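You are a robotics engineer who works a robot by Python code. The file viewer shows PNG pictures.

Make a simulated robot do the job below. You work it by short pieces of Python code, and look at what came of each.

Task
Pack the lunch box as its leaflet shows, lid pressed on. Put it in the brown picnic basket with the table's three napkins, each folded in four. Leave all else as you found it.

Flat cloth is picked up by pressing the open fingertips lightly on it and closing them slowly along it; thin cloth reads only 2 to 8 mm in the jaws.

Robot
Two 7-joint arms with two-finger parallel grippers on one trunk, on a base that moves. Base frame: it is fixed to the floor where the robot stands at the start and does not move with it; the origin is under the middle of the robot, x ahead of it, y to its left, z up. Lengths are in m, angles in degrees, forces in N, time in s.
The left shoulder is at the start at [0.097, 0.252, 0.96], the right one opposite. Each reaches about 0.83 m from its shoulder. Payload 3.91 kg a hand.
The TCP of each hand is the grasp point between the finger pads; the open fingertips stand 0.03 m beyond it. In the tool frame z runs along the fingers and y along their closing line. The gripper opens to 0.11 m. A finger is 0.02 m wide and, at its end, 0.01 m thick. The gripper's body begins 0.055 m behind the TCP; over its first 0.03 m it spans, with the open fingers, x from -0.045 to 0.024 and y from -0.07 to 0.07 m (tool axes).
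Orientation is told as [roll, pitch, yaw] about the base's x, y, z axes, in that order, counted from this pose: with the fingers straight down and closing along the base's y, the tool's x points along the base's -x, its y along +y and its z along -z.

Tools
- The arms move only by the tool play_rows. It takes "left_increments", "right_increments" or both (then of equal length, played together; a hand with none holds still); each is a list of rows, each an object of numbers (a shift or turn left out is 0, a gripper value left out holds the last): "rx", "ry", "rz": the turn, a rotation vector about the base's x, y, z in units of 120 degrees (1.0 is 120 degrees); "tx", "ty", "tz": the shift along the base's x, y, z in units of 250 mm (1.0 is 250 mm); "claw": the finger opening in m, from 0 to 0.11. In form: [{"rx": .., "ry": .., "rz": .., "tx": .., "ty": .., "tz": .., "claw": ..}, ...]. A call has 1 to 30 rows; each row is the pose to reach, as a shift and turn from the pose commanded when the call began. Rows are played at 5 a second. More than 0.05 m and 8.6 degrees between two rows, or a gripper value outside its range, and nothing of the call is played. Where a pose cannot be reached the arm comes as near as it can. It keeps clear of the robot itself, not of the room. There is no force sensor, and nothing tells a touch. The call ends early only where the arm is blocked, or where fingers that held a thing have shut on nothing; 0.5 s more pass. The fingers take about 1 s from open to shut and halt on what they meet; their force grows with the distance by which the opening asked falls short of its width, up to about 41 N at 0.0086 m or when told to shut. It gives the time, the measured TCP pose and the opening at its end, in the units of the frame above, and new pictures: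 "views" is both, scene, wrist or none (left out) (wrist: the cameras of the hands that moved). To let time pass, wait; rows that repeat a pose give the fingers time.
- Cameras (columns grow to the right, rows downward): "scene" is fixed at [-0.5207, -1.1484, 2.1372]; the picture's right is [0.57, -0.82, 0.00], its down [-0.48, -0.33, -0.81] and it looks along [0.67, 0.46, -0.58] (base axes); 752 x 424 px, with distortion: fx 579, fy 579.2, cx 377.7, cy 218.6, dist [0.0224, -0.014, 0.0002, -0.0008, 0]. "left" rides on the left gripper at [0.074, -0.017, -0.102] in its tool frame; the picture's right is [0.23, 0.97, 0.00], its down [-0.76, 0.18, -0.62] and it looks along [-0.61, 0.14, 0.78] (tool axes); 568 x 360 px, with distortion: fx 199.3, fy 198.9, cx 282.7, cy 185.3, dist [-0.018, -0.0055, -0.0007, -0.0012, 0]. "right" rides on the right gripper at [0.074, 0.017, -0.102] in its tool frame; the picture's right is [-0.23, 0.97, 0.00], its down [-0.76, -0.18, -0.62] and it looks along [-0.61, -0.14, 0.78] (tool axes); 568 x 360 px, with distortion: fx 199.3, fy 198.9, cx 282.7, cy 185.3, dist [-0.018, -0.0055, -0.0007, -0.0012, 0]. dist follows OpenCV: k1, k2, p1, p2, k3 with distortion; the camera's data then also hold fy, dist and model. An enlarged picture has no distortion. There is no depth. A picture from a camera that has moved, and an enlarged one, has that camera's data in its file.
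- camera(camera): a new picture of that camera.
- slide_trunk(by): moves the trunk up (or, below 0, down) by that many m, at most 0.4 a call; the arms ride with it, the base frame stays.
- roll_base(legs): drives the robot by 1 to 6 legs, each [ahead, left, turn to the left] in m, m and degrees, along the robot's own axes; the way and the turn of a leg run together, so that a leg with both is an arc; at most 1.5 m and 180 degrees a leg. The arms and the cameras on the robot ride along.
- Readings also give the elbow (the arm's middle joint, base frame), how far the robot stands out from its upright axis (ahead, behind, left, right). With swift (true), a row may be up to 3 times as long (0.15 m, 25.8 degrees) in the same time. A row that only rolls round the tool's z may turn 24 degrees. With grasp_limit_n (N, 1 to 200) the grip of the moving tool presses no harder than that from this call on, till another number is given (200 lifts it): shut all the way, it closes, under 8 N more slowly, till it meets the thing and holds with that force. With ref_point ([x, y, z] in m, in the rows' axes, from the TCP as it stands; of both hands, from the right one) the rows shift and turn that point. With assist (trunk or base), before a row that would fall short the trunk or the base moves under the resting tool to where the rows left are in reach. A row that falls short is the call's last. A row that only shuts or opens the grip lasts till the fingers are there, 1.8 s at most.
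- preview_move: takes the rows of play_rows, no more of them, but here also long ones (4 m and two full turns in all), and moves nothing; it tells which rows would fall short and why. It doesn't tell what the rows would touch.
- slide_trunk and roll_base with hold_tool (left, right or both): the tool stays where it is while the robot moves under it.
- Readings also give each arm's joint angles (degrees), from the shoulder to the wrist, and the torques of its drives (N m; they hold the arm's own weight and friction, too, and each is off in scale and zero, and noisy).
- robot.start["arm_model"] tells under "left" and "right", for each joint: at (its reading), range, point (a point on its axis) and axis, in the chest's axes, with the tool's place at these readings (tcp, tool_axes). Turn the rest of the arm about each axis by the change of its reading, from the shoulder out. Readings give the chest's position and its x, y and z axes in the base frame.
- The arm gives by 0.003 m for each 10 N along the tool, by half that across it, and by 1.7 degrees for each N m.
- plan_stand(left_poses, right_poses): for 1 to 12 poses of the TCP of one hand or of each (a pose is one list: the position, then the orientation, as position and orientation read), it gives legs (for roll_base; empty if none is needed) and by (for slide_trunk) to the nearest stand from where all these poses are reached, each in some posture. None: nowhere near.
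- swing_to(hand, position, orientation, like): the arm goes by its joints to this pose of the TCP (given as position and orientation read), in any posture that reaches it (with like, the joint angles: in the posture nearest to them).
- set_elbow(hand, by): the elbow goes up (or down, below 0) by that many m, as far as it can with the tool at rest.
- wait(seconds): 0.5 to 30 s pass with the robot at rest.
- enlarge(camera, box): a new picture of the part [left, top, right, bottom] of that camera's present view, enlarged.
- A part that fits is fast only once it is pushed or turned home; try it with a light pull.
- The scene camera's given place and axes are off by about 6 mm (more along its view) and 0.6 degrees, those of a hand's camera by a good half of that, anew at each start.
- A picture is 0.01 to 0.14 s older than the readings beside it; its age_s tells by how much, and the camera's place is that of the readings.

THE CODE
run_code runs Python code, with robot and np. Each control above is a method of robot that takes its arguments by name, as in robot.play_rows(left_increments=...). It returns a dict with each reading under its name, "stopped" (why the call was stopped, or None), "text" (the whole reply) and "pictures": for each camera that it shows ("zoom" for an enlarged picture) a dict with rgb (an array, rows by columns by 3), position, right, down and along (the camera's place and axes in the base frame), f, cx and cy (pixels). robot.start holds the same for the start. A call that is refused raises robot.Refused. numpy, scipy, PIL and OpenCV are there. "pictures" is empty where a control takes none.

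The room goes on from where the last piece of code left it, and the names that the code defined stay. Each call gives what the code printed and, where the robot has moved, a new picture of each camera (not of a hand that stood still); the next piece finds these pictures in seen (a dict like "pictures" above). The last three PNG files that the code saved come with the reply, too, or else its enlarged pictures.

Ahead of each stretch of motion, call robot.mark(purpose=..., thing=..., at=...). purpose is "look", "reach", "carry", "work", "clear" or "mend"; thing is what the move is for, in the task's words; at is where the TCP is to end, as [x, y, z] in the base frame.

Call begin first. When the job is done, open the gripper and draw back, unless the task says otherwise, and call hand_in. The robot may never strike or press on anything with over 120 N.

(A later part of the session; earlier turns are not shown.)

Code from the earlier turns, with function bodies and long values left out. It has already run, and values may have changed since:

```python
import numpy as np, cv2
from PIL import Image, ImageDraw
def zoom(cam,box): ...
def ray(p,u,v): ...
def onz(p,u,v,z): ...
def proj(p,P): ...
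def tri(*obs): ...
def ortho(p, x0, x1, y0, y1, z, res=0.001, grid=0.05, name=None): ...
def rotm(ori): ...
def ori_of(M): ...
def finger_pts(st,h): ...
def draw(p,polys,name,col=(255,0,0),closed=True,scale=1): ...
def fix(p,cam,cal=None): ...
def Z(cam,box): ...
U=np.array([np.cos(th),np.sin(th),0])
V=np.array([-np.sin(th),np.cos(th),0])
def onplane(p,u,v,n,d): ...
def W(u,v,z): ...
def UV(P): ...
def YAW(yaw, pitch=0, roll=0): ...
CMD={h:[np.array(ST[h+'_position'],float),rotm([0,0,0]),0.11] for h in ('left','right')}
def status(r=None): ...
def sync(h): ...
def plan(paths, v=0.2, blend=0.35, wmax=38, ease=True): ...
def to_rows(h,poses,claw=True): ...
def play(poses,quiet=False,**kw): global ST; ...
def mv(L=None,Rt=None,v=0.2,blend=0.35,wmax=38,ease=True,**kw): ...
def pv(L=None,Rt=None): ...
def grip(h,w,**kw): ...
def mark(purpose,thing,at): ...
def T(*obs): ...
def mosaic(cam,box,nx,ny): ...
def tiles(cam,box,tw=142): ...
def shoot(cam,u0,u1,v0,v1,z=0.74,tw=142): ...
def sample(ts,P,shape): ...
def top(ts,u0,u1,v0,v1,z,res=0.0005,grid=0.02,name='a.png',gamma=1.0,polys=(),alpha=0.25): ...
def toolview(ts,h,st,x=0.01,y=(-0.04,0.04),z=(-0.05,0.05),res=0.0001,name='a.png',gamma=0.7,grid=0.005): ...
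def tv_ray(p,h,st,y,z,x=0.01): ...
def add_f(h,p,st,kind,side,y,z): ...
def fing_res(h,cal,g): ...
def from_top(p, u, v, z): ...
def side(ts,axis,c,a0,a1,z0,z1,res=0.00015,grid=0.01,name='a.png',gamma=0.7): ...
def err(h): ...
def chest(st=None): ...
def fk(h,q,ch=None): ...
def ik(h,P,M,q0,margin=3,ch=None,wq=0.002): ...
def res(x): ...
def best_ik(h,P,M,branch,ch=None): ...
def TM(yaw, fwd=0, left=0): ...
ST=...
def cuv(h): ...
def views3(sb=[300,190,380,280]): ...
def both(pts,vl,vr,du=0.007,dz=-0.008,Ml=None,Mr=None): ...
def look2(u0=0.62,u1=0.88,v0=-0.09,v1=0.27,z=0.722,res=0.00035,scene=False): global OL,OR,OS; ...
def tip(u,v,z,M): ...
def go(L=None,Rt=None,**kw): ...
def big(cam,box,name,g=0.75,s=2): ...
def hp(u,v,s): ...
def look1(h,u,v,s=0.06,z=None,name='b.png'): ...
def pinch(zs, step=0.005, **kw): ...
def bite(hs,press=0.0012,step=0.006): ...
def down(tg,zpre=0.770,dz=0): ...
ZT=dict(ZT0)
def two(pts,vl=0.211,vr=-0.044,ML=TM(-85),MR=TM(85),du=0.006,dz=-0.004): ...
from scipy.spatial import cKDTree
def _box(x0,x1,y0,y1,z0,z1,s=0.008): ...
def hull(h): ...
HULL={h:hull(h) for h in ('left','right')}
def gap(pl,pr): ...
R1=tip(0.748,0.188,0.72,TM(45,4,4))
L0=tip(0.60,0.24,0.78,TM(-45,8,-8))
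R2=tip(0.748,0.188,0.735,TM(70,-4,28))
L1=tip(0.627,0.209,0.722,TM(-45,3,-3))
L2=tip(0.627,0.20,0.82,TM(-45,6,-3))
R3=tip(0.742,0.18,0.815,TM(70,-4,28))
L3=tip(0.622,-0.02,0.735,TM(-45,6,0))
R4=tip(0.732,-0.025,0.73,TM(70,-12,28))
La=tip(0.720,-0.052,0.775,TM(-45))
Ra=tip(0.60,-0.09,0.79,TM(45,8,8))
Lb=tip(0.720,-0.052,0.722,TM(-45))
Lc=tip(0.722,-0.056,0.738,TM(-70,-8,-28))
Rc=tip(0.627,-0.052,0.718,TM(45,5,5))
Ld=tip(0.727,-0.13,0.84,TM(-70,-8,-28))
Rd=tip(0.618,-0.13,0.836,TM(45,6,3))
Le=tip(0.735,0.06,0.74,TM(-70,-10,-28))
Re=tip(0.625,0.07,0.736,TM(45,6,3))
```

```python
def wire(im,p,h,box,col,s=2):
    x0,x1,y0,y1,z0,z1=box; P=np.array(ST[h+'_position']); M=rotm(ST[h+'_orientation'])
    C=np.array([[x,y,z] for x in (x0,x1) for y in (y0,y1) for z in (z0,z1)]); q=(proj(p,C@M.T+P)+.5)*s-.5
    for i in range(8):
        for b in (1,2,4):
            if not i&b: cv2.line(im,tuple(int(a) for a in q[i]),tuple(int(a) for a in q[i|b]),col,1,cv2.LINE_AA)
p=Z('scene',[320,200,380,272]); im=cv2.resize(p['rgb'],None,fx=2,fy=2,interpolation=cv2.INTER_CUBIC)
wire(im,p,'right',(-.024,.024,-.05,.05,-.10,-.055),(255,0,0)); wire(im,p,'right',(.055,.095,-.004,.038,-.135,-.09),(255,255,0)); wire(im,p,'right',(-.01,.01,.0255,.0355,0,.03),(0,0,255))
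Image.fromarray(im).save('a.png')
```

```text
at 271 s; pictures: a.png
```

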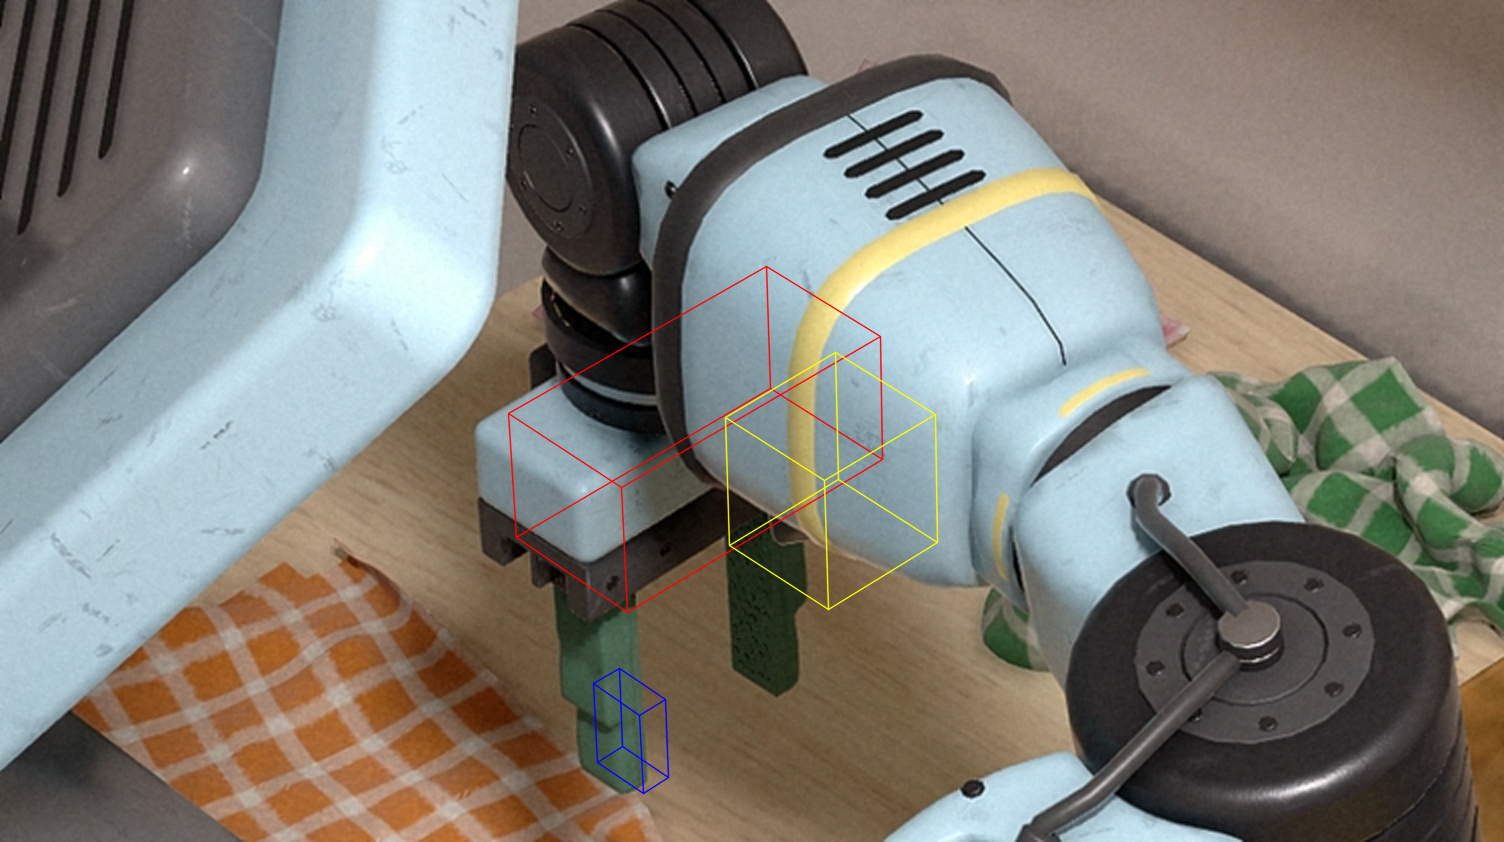

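```python
def hull(h):
    s=1 if h=='right' else -1
    cyl=_box(-.033,.033,-.033,.033,-0.16,-0.10,.006); cyl=cyl[np.hypot(cyl[:,0],cyl[:,1])<0.035]
    ball=_box(-.055,.055,-.055,.055,-0.225,-0.155,.007); ball=ball[np.hypot(ball[:,0],ball[:,1])<0.056]
    return np.vstack([_box(-.025,.025,-.06,.06,-.10,-.055,.006),_box(-.047,-.02,-.025,.025,-.13,-.055,.006),_box(-.013,.013,-.04,.04,-.055,.03,.006),_box(.05,.095,s*.017-.022,s*.017+.022,-.135,-.09,.006),cyl,ball])
HULL={h:hull(h) for h in ('left','right')}
def gaps(L=None,Rt=None,**kw):
    ps=plan({h:p for h,p in (('left',L),('right',Rt)) if p},v=0.1); n=len(next(iter(ps.values())))
    return min(gap(ps['left'][i] if L else CMD['left'],ps['right'][i] if Rt else CMD['right']) for i in range(n))
def go(L=None,Rt=None,mingap=0.008,**kw):
    g=gaps(L,Rt)
    if g<0.05: print('hand gap',g)
    if g<mingap: raise RuntimeError('hands too close')
    t=pv(L=L,Rt=Rt)
    if 'short' in t['text']: raise RuntimeError('not in reach')
    return mv(L=L,Rt=Rt,**kw)
Lc=tip(0.722,-0.056,0.738,TM(-70,-14,-26))
print(gap(La,Ra),gap(Lb,Ra),gap(Lc,Rc),gap(Ld,Rd),gap(Le,Re))
mark('reach','orange napkin',La[0])
go(L=[tip(0.745,0.06,0.80,TM(-72)),La+(0.06,)],Rt=[tip(0.62,-0.085,0.81,TM(60,5,5)),Ra+(0.046,)],v=0.2,wmax=42)
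look1('left',0.72,-0.05,name='a.png'); look1('right',0.63,-0.05,name='b.png')
```

```text
0.024 0.039 0.023 0.027 0.027
hand gap 0.024
every row is in reach
left uvz [ 0.7201 -0.0522  0.8049] ori [-0.1, 0.2, -54.9] w 0.0583 err mm [ 0.1 -0.2 -0.1] q [136.8, 14.4, -95.8, 94.0, 98.7, -86.0, 34.3] elb [0.6344 0.2428 1.012 ]
right uvz [ 0.5964 -0.094   0.8186] ori [0.1, -10.9, 35.2] w 0.0452 err mm [ 0.5  0.2 -0.8] q [139.2, 24.4, -92.3, 128.8, 90.3, -79.7, 59.4] elb [ 0.6132 -0.4249  1.025 ]
t 273.4 stopped None base [0.1977, -0.0932, -10.3] chest [0.2753, -0.1096, 0.9757]
left cam [ 0.6569 -0.0126  0.9082]
right cam [ 0.5256 -0.1467  0.9034]
at 273 s; pictures: scene, right, left, a.png, b.png
```

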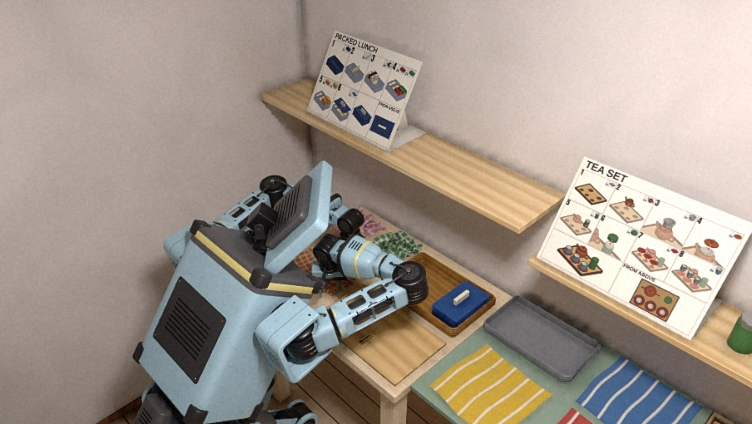

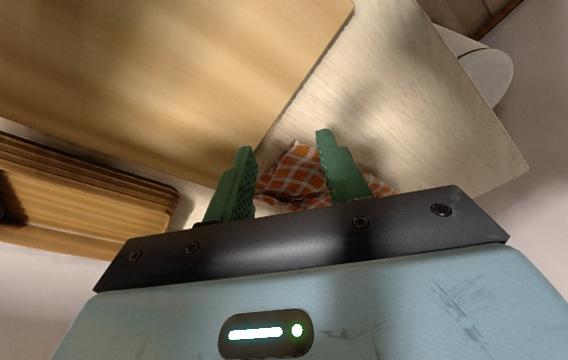

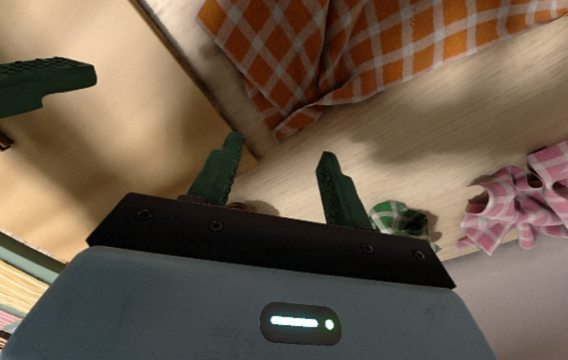

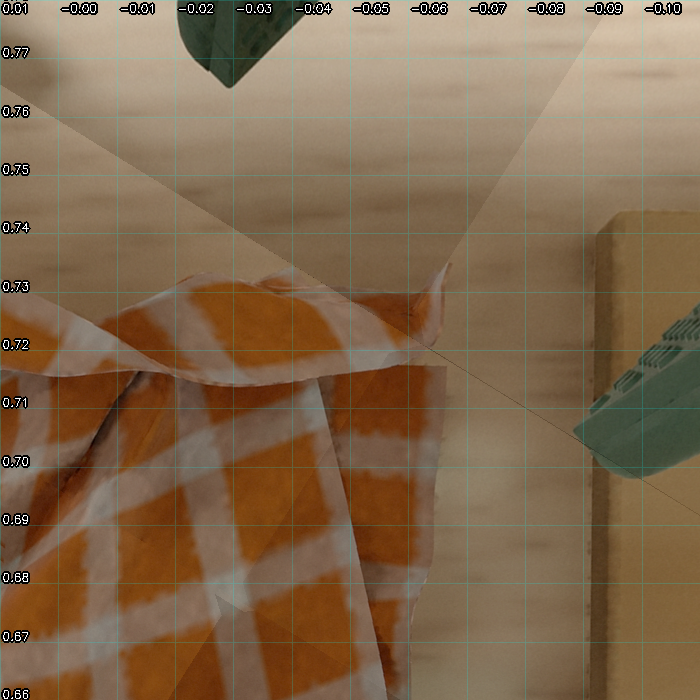

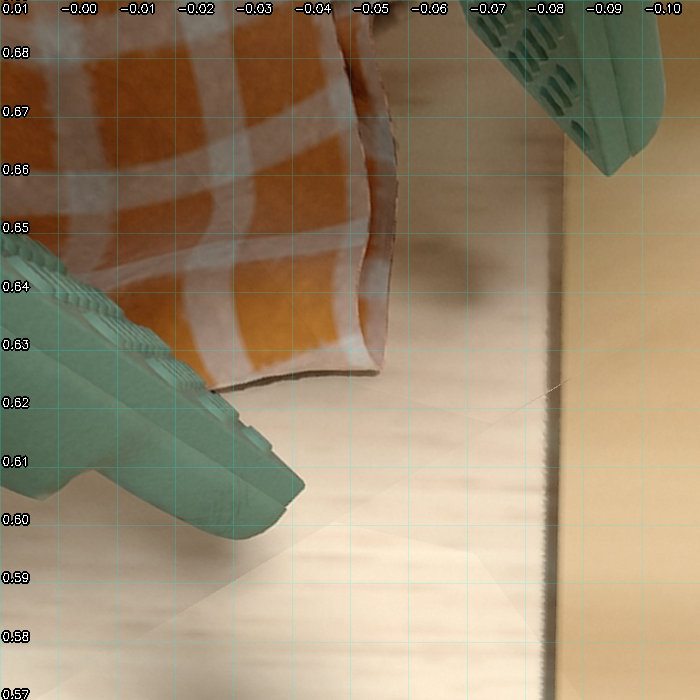

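```python
mark('reach','orange napkin',W(0.717,-0.0543,0.751))
down({'left':(0.717,-0.0543,TM(-45),0.0565)},zpre=0.772)
bite(['left'],step=0.02)
pa=big('left',[225,85,345,205],'a.png',0.7,2)
pb=big('right',[200,130,340,230],'b.png',0.7,2)
```

```text
hand gap 0.021
every row is in reach
{'left': (array([ 0.3, -0.1,  1.3]), 0.7523, 0.0583)}
pinch {'left': (0.0026, array([-0.2, -0.6,  1.1]))} 6.2 s
at 281 s; pictures: scene, left, a.png, b.png
```

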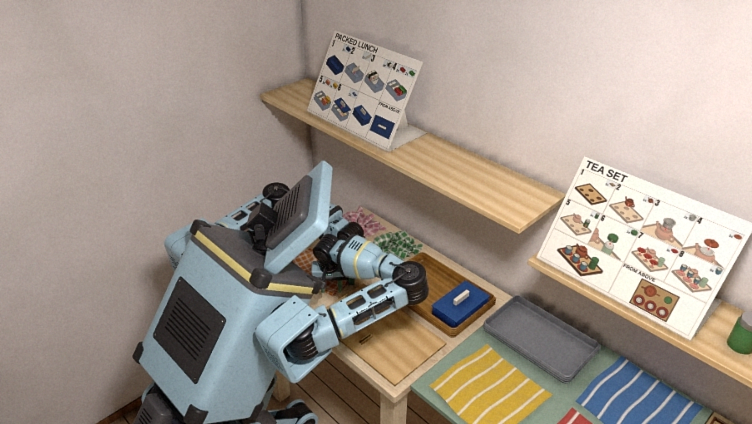

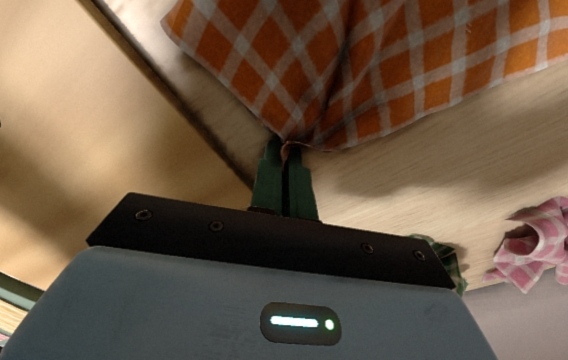

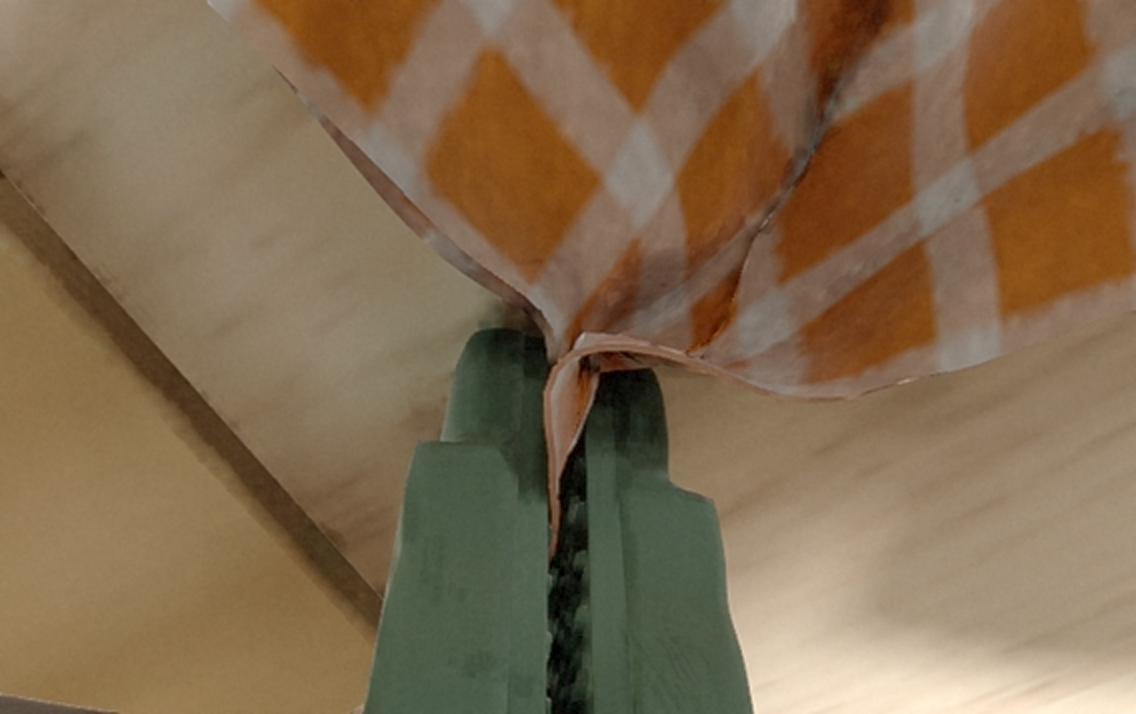

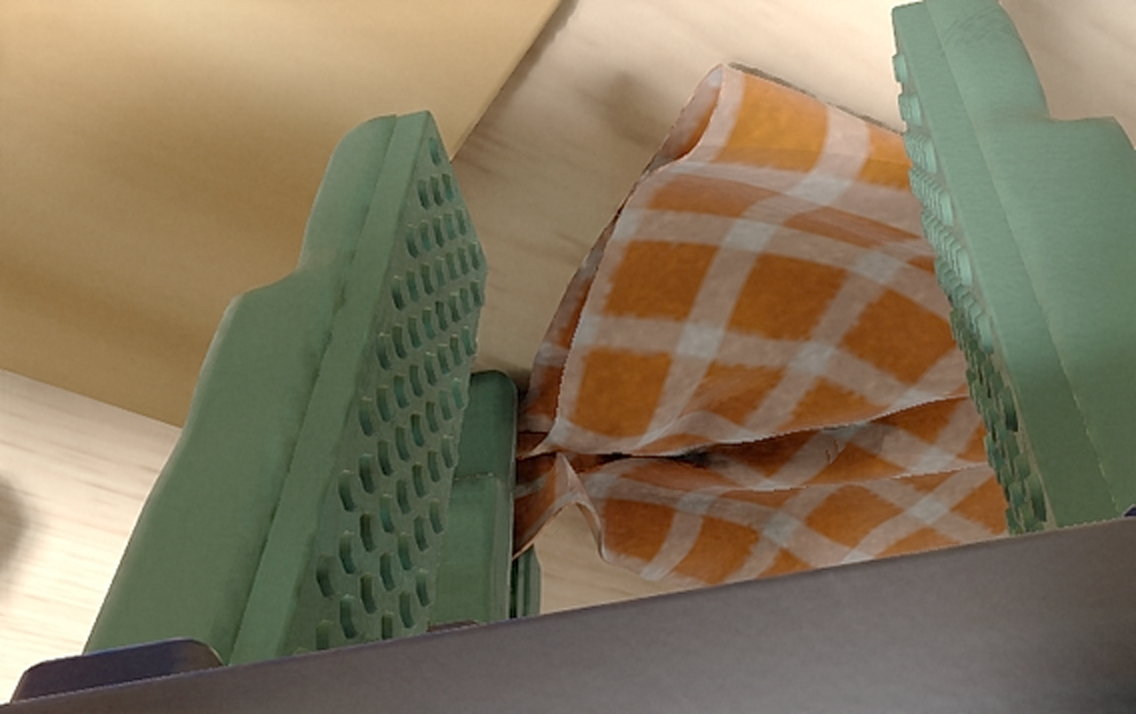

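```python
MLf=TM(-65,-14,-26)
Lc=tip(0.719,-0.057,0.733,MLf); MRp=TM(45,4,4)
mark('reach','orange napkin',W(0.630,-0.05,0.775))
go(L=[tip(0.718,-0.055,0.73,TM(-48,-2,-4)),tip(0.719,-0.057,0.733,TM(-58,-9,-17)),Lc],Rt=[Ra,tip(0.615,-0.07,0.775,TM(45,6,6)),tip(0.630,-0.05,0.745,MRp)],v=0.1,wmax=40)
look1('right',0.63,-0.05,name='b.png')
```

```text
hand gap 0.012
every row is in reach
left uvz [ 0.7264 -0.0439  0.7591] ori [-24.1, -17.1, -71.1] w 0.0026 err mm [ 0.4  0.  -0. ] q [120.2, 25.8, -86.1, 92.0, 106.8, -73.0, -1.9] elb [0.619  0.3071 0.924 ]
right uvz [ 0.6279 -0.0525  0.7737] ori [0.2, -5.6, 35.2] w 0.0452 err mm [ 0.  -0.4 -1.2] q [134.1, 15.1, -96.1, 114.6, 89.4, -79.9, 54.0] elb [ 0.6311 -0.3722  0.9959]
t 282.7 stopped None base [0.1977, -0.0932, -10.3] chest [0.2754, -0.1098, 0.9753]
right cam [ 0.5633 -0.0996  0.8662]
at 283 s; pictures: scene, right, left, b.png
```

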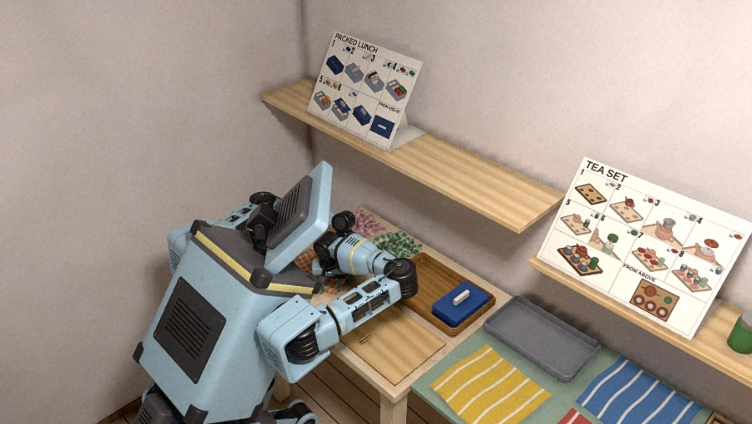

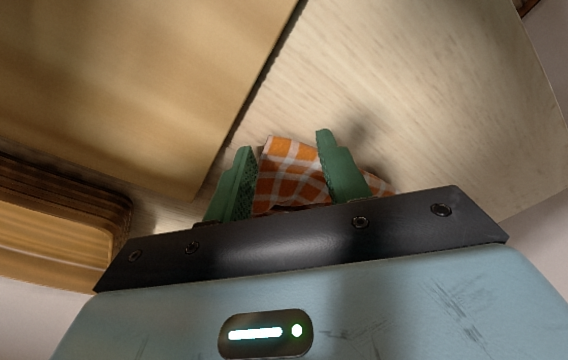

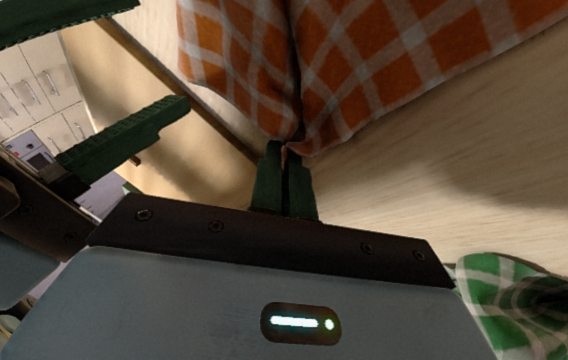

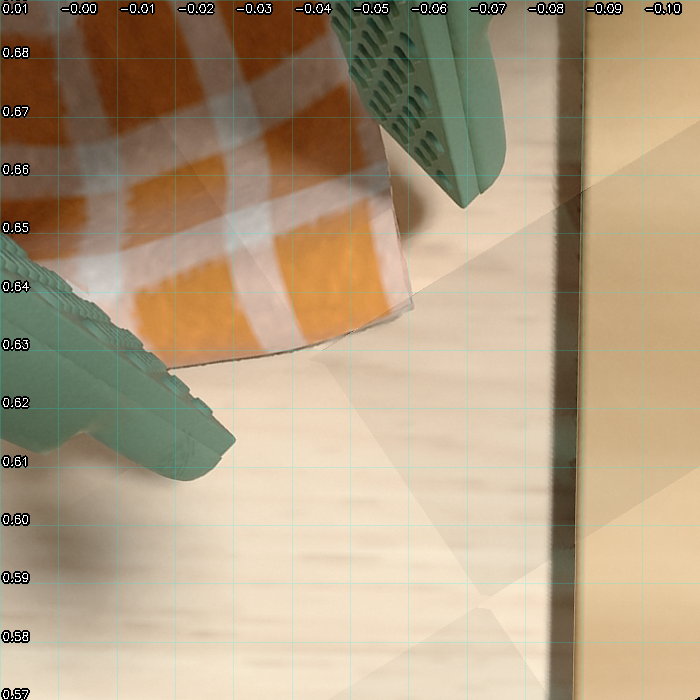

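```python
MRp=TM(52,3.5,4.5)
mark('reach','orange napkin',W(0.6365,-0.056,0.747))
down({'right':(0.6385,-0.0535,MRp,0.051)},zpre=0.765)
bite(['right'],step=0.06)
pa=big('left',[130,20,300,170],'a.png',0.7,2)
pb=big('right',[225,95,345,205],'b.png',0.7,2)
```

```text
hand gap 0.006
Traceback (most recent call last):
  File "code120", line 3, in <module>
    down({'right':(0.6385,-0.0535,MRp,0.051)},zpre=0.765)
    ~~~~^^^^^^^^^^^^^^^^^^^^^^^^^^^^^^^^^^^^^^^^^^^^^^^^^
  File "code85", line 17, in down
    r=go(L=paths.get('left'),Rt=paths.get('right'),v=[0.1,0.05,0.025],blend=0.15,wmax=42,quiet=True)
  File "code117", line 13, in go
    if g<mingap: raise RuntimeError('hands too close')
                 ^^^^^^^^^^^^^^^^^^^^^^^^^^^^^^^^^^^^^
RuntimeError: hands too close
at 283 s; pictures: none, as the robot has not moved
```

```python
Rp=tip(0.6385,-0.0535,0.717,MRp)
for y in (-55,-65,-80,-95,-110):
    print(y,[gap(tip(0.719,-0.057,0.733,TM(y,f,l)),Rp) for f,l in ((-14,-26),(-20,-26),(-25,-20),(-25,-26),(-20,-33),(-30,-15))])
```

```text
-55 [np.float64(0.005), np.float64(0.008), np.float64(0.009), np.float64(0.01), np.float64(0.01), np.float64(0.011)]
-65 [np.float64(0.006), np.float64(0.01), np.float64(0.011), np.float64(0.012), np.float64(0.011), np.float64(0.012)]
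-80 [np.float64(0.005), np.float64(0.009), np.float64(0.01), np.float64(0.011), np.float64(0.01), np.float64(0.012)]
-95 [np.float64(0.005), np.float64(0.01), np.float64(0.01), np.float64(0.011), np.float64(0.011), np.float64(0.011)]
-110 [np.float64(0.013), np.float64(0.016), np.float64(0.017), np.float64(0.018), np.float64(0.017), np.float64(0.018)]
at 283 s; pictures: none, as the robot has not moved
```

```python
def hull(h):
    s=1 if h=='right' else -1
    cyl=_box(-.033,.033,-.033,.033,-0.16,-0.10,.006); cyl=cyl[np.hypot(cyl[:,0],cyl[:,1])<0.035]
    ball=_box(-.055,.055,-.055,.055,-0.225,-0.155,.007); ball=ball[np.hypot(ball[:,0],ball[:,1])<0.056]
    return np.vstack([_box(-.025,.025,-.06,.06,-.10,-.055,.006),_box(-.047,-.02,-.025,.025,-.13,-.055,.006),_box(.05,.095,s*.017-.022,s*.017+.022,-.135,-.09,.006),cyl,ball])
HULL={h:hull(h) for h in ('left','right')}
FING=np.vstack([_box(-.012,.012,0,.018,-.055,0,.005),_box(-.01,.01,0,.01,0,.03,.005)])
def pts(h,p):
    w=p[2] if len(p)>2 else CMD[h][2]; F=FING+[0,w/2,0]
    return np.vstack([HULL[h],F,F*[1,-1,1]])@p[1].T+p[0]
def gap(pl,pr): return round(float(cKDTree(pts('left',pl)).query(pts('right',pr))[0].min()),3)
MLf=TM(-65,-19,-26); print(gap(tip(0.719,-0.057,0.733,MLf),Rp+(0.051,)))
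zt=ZT['right']-0.03+0.0005
go(L=[tip(0.719,-0.057,0.733,MLf)]*3,Rt=[tip(0.6385,-0.0535,0.735,MRp)+(0.051,),tip(0.6385,-0.0535,zt+0.008,MRp),tip(0.6385,-0.0535,zt,MRp)],v=[0.06,0.05,0.025],blend=0.15,quiet=True)
print(err('right'),ST['right_position'][2])
bite(['right'],step=0.06)
pa=big('left',[130,20,300,170],'a.png',0.7,2)
pb=big('right',[225,95,345,205],'b.png',0.7,2)
```

```text
0.015
hand gap 0.012
every row is in reach
[ 0.2566 -0.2995  2.7484] 0.7496
pinch {'right': (0.002, array([-0.3,  0.7,  1.1]))} 1.1 s
at 285 s; pictures: scene, right, left, a.png, b.png
```

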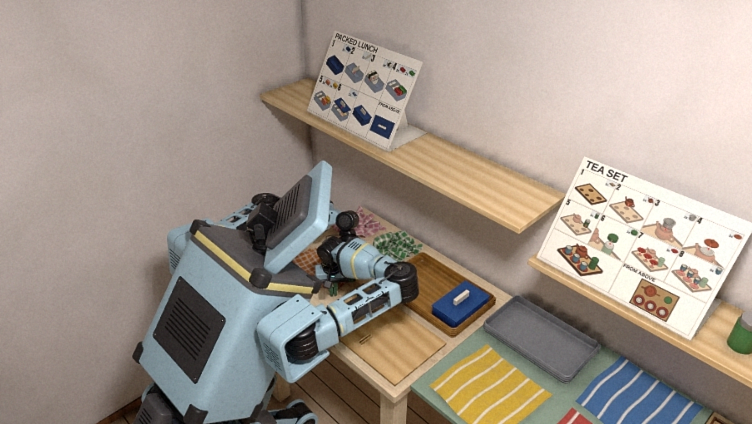

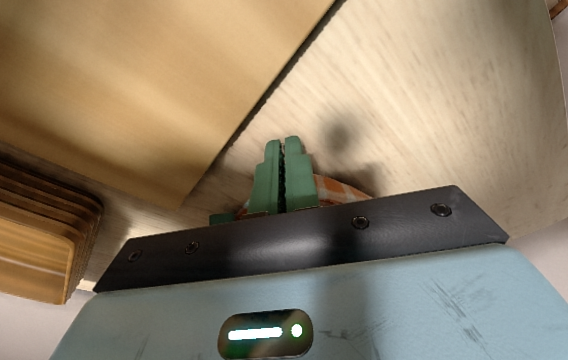

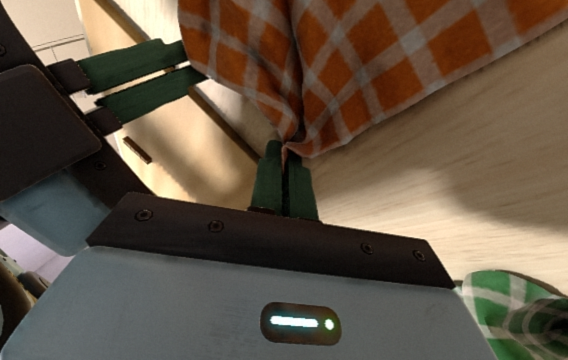

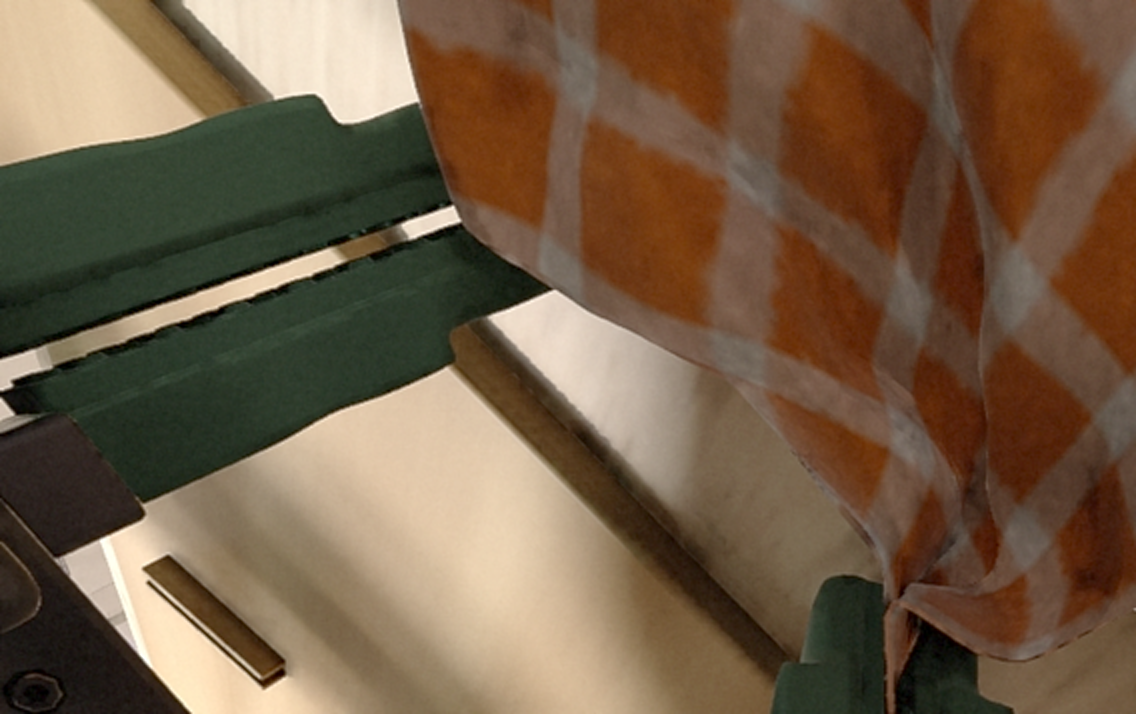

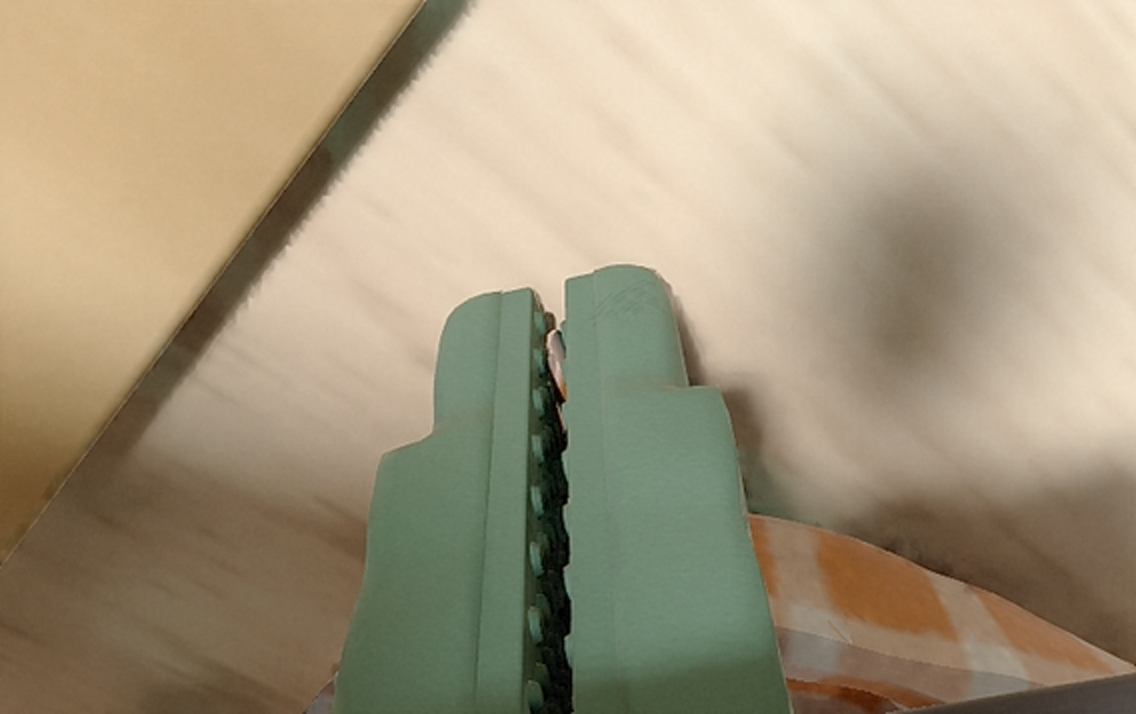

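```python
MRf=TM(45,7,0)
def pair(pts,ul=0.724,ur=0.626,ML=None,MR=None):
    ML=MLf if ML is None else ML; MR=MRf if MR is None else MR
    return dict(L=[tip(ul,v,z,ML) for v,z in pts],Rt=[tip(ur,v+0.003,z-0.004,MR) for v,z in pts])
mark('work','orange napkin',W(0.626,-0.08,0.845))
go(**pair([(-0.065,0.77),(-0.135,0.82),(-0.08,0.815)]),v=0.09)
def raw3():
    for c,n in (('left','a.png'),('right','b.png')):
        p=robot.camera(camera=c)['pictures'][c]; im=(255*(p['rgb']/255.)**0.75).astype(np.uint8)
        Image.fromarray(cv2.resize(im,None,fx=2,fy=2,interpolation=cv2.INTER_CUBIC)).save(n)
pc=big('scene',[295,235,375,320],'c.png',0.8,2)
look2(0.56,0.80,-0.14,0.18)
```

```text
hand gap 0.018
every row is in reach
left uvz [ 0.7296 -0.0681  0.8401] ori [-29.5, -14.5, -71.3] w 0.0026 err mm [-3.8 -1.  -0.3] q [126.7, 19.8, -82.4, 83.7, 117.4, -82.2, -1.2] elb [0.6319 0.275  0.9632]
right uvz [ 0.6261 -0.077   0.841 ] ori [-5.6, -5.3, 35.2] w 0.0023 err mm [3.7 0.  0.2] q [142.4, 17.2, -92.1, 117.4, 96.0, -87.0, 54.6] elb [ 0.6203 -0.3839  1.0461]
t 287.9 stopped None base [0.1977, -0.0932, -10.3] chest [0.2752, -0.1097, 0.9761]
cams [0.7156 0.0325 0.916 ] [ 0.5549 -0.1169  0.9319]
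at 288 s; pictures: scene, right, left, c.png, a.png, b.png
```

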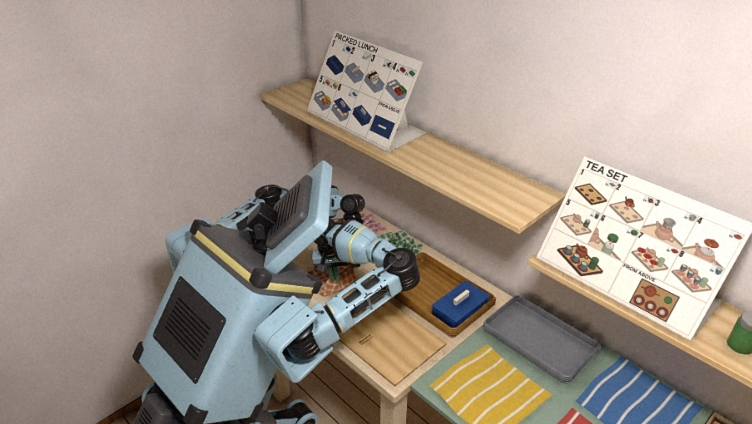

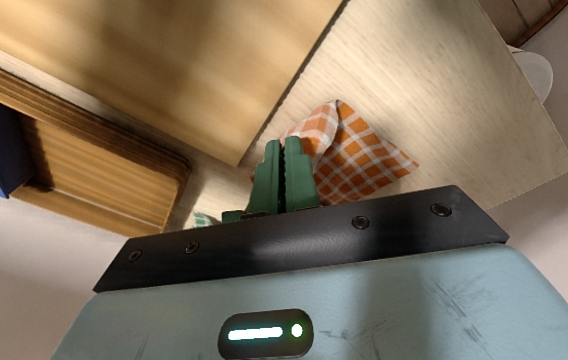

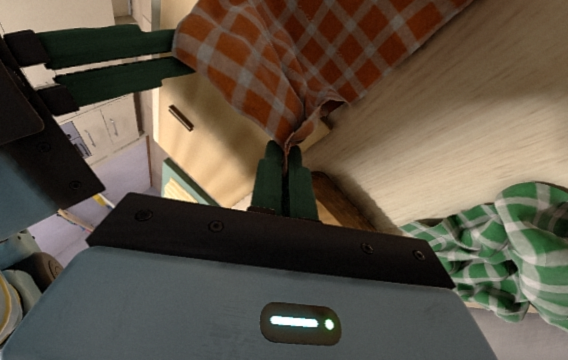

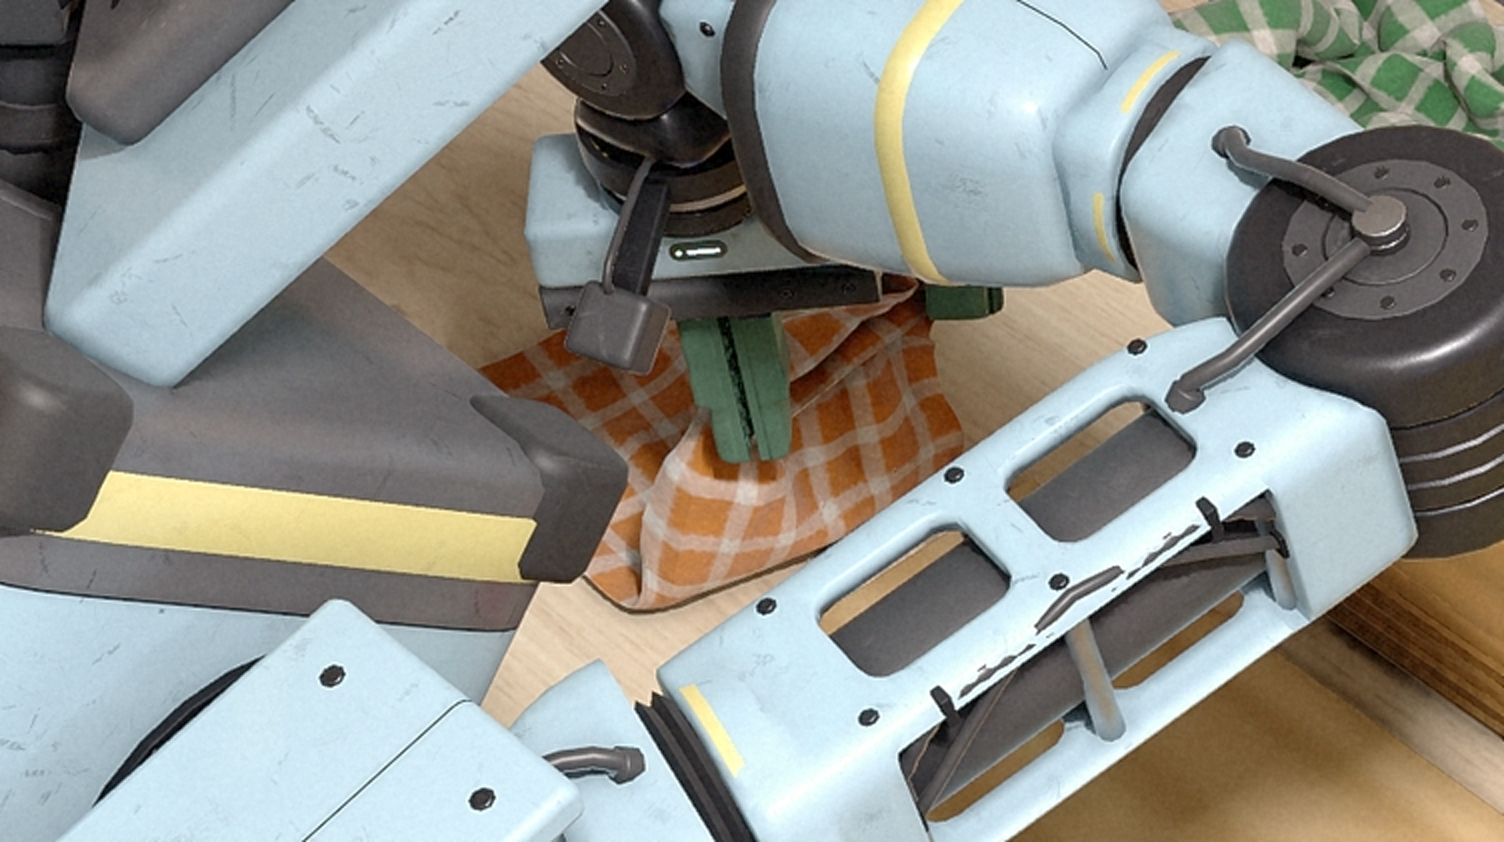

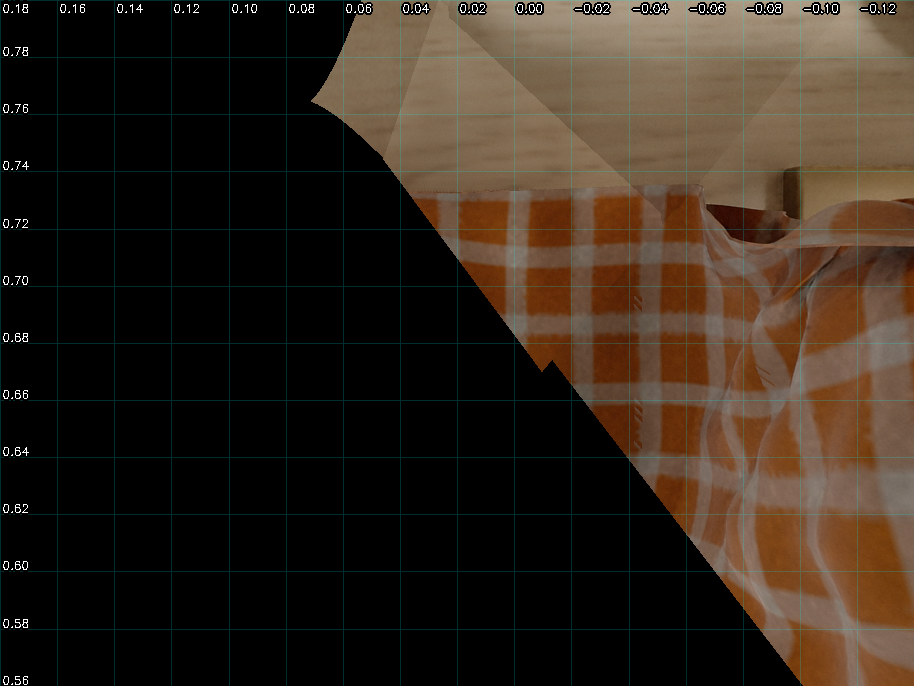

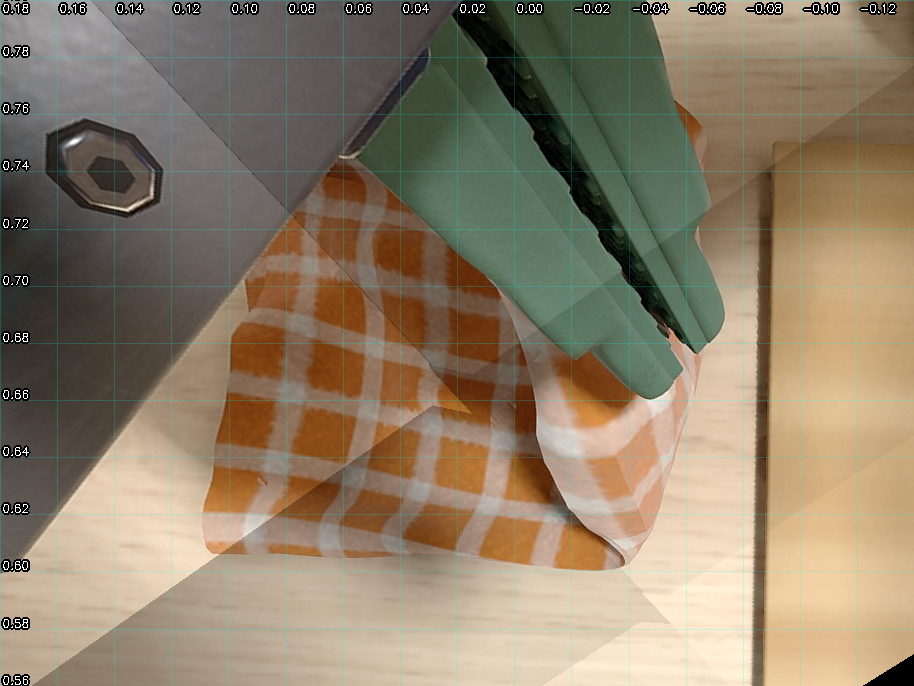

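```python
MRf=TM(45,8,6)
mark('work','orange napkin',W(0.625,0.04,0.80))
a=pair([(-0.055,0.805),(0.04,0.775)],ul=0.715,ur=0.626)
go(**a,v=0.08)
pc=big('scene',[295,235,375,320],'c.png',0.8,2)
look2(0.56,0.80,-0.12,0.18)
t=pv(L=[tip(0.80,0.2,0.80,MLf)]*3,Rt=[tip(0.62,0.06,0.76,TM(45)),tip(0.615,0.10,0.76,TM(-45)),tip(0.615,0.10,0.72,TM(-45))])
```

```text
hand gap 0.03
every row is in reach
left uvz [0.7231 0.0523 0.8   ] ori [-29.1, -14.8, -71.1] w 0.0026 err mm [-1.3 -0.6 -0.4] q [122.2, 38.2, -83.0, 94.3, 116.5, -83.0, -9.7] elb [0.5883 0.372  0.942 ]
right uvz [0.6233 0.0398 0.7996] ori [-2.0, -9.9, 35.1] w 0.002 err mm [ 1.4 -0.  -0.9] q [137.3, -0.2, -94.6, 103.5, 88.7, -79.8, 59.0] elb [ 0.6328 -0.2834  1.0181]
t 290.4 stopped None base [0.1977, -0.0932, -10.3] chest [0.275, -0.1097, 0.9769]
cams [0.7083 0.1529 0.8758] [ 0.5511 -0.0093  0.8849]
every row is in reach
at 290 s; pictures: scene, right, left, c.png, a.png, b.png
```

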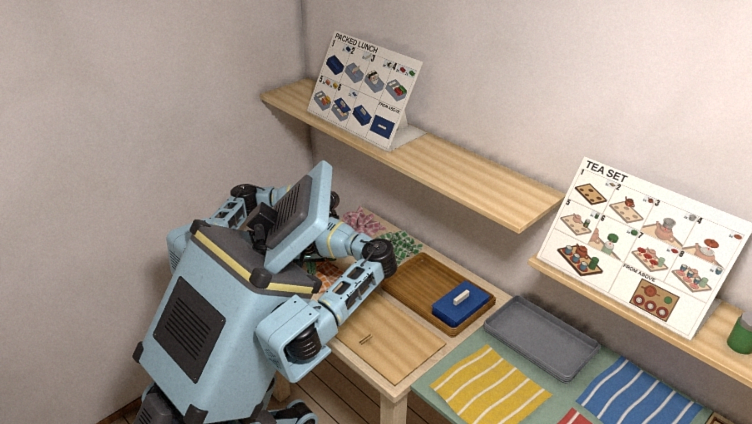

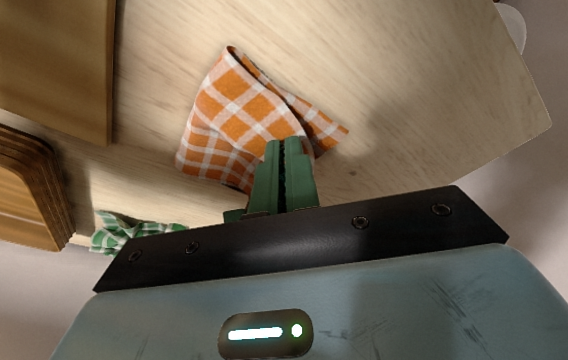

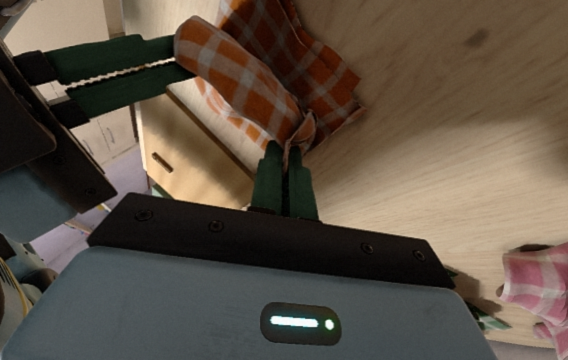

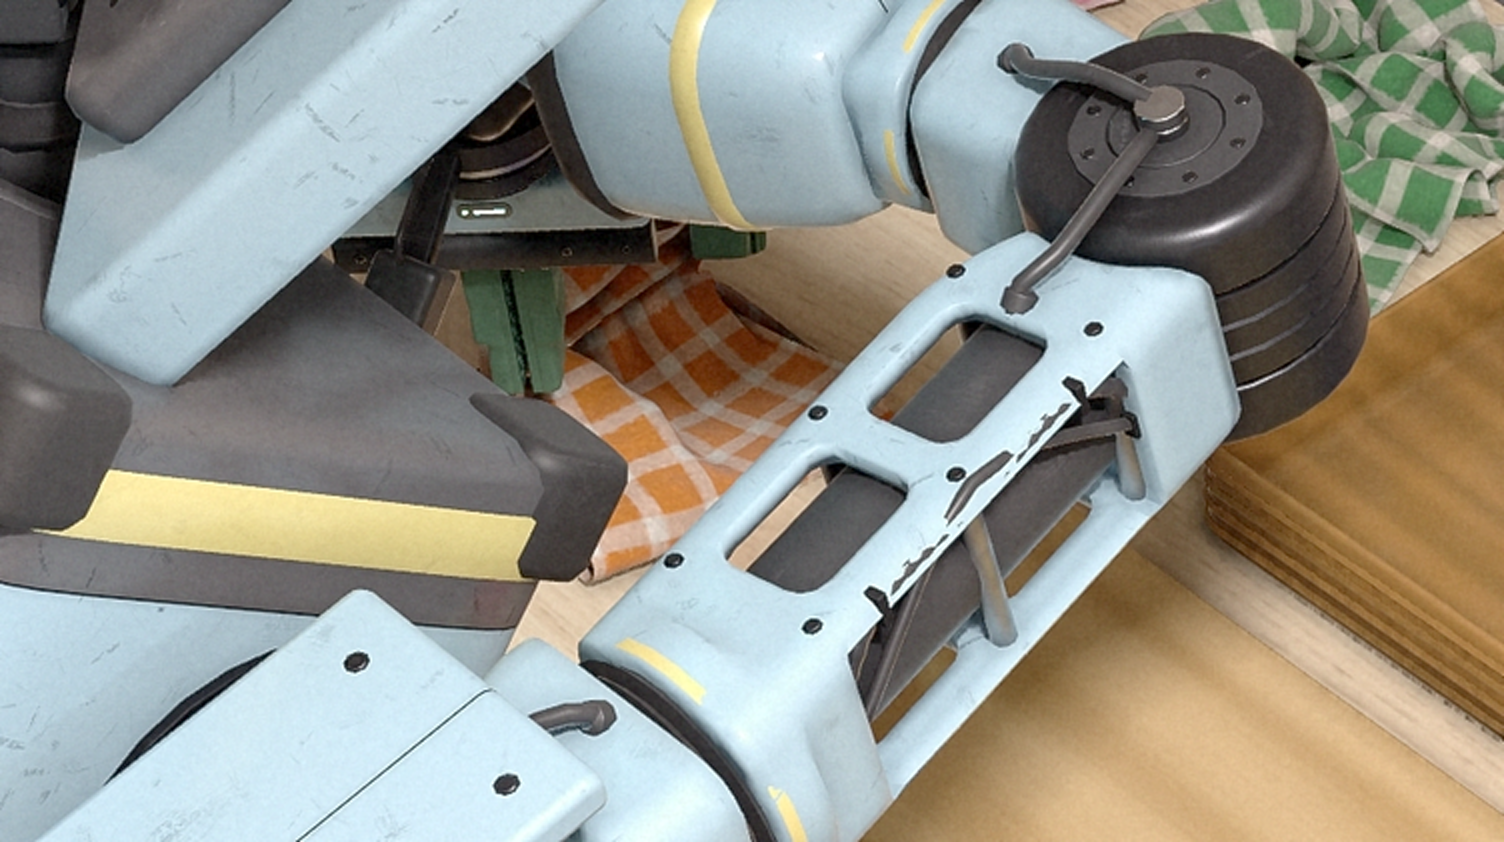

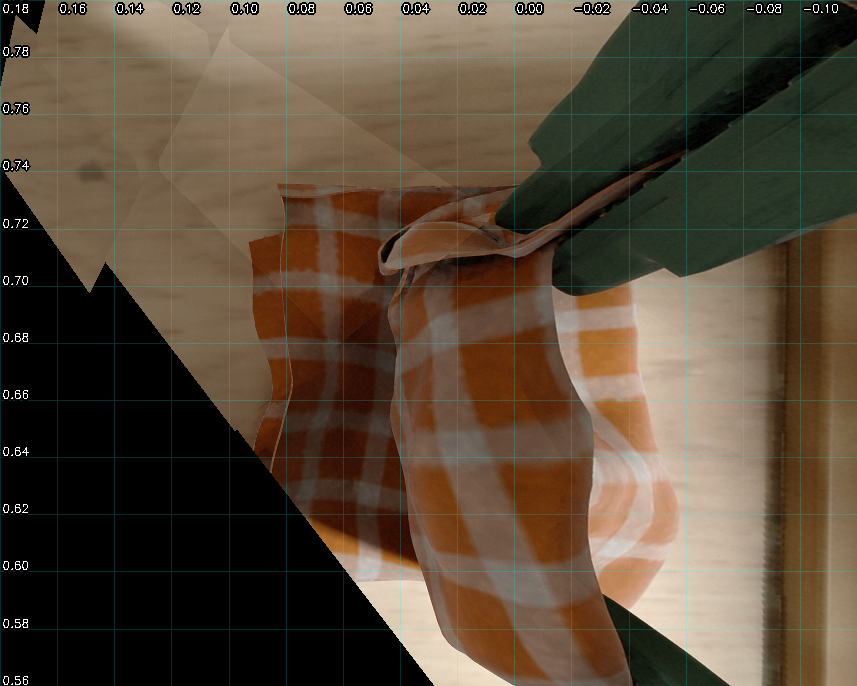

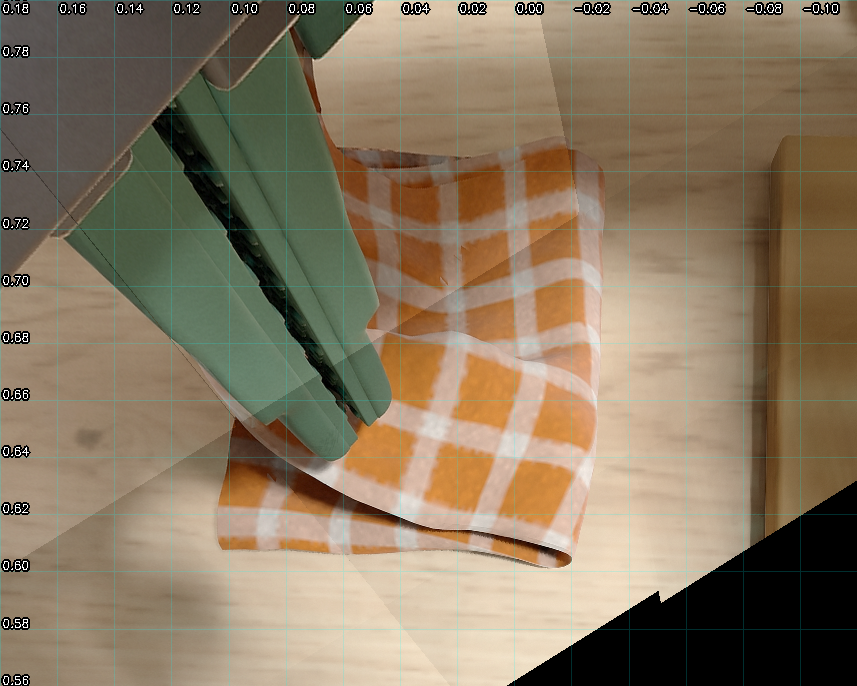

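```python
for y in (-20,0,15):
    print(y,[gap(tip(0.718,0.065,0.765,TM(y,f,l)),tip(0.622,0.07,0.761,TM(-15,g,0))) for f,l,g in ((-19,-26,10),(-19,-40,10),(-25,-40,10),(-19,-40,15),(-15,-45,15))])
```

```text
-20 [0.021, 0.032, 0.043, 0.038, 0.037]
0 [0.022, 0.029, 0.045, 0.04, 0.031]
15 [0.027, 0.032, 0.047, 0.041, 0.034]
at 290 s; pictures: none, as the robot has not moved
```

```python
MLg=TM(5,-17,-42); MRg=TM(-20,10,0)
mark('work','orange napkin',W(0.618,0.068,0.79))
go(L=[tip(0.717,0.064,0.765,MLg)],Rt=[tip(0.623,0.068,0.761,MRg)],v=0.08,wmax=41)
pa=big('left',[150,0,400,190],'c.png',0.7,2)
look2(0.56,0.80,-0.12,0.18)
```

```text
hand gap 0.023
every row is in reach
left uvz [0.7246 0.0835 0.7858] ori [-42.2, 19.1, -12.3] w 0.0026 err mm [-0.4 -0.3 -0.3] q [119.9, 48.5, -86.7, 96.8, 127.4, -70.1, 45.1] elb [0.5502 0.4199 0.9319]
right uvz [0.6183 0.0681 0.7901] ori [3.2, -9.3, -30.0] w 0.002 err mm [ 0.5  0.1 -0.4] q [137.4, -8.6, -95.5, 95.8, 89.4, -84.6, 123.8] elb [ 0.6253 -0.235   1.0149]
t 292.8 stopped None base [0.1977, -0.0932, -10.3] chest [0.2755, -0.1099, 0.9753]
cams [0.6857 0.1412 0.8925] [0.5425 0.1045 0.8779]
at 293 s; pictures: scene, right, left, c.png, a.png, b.png
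```

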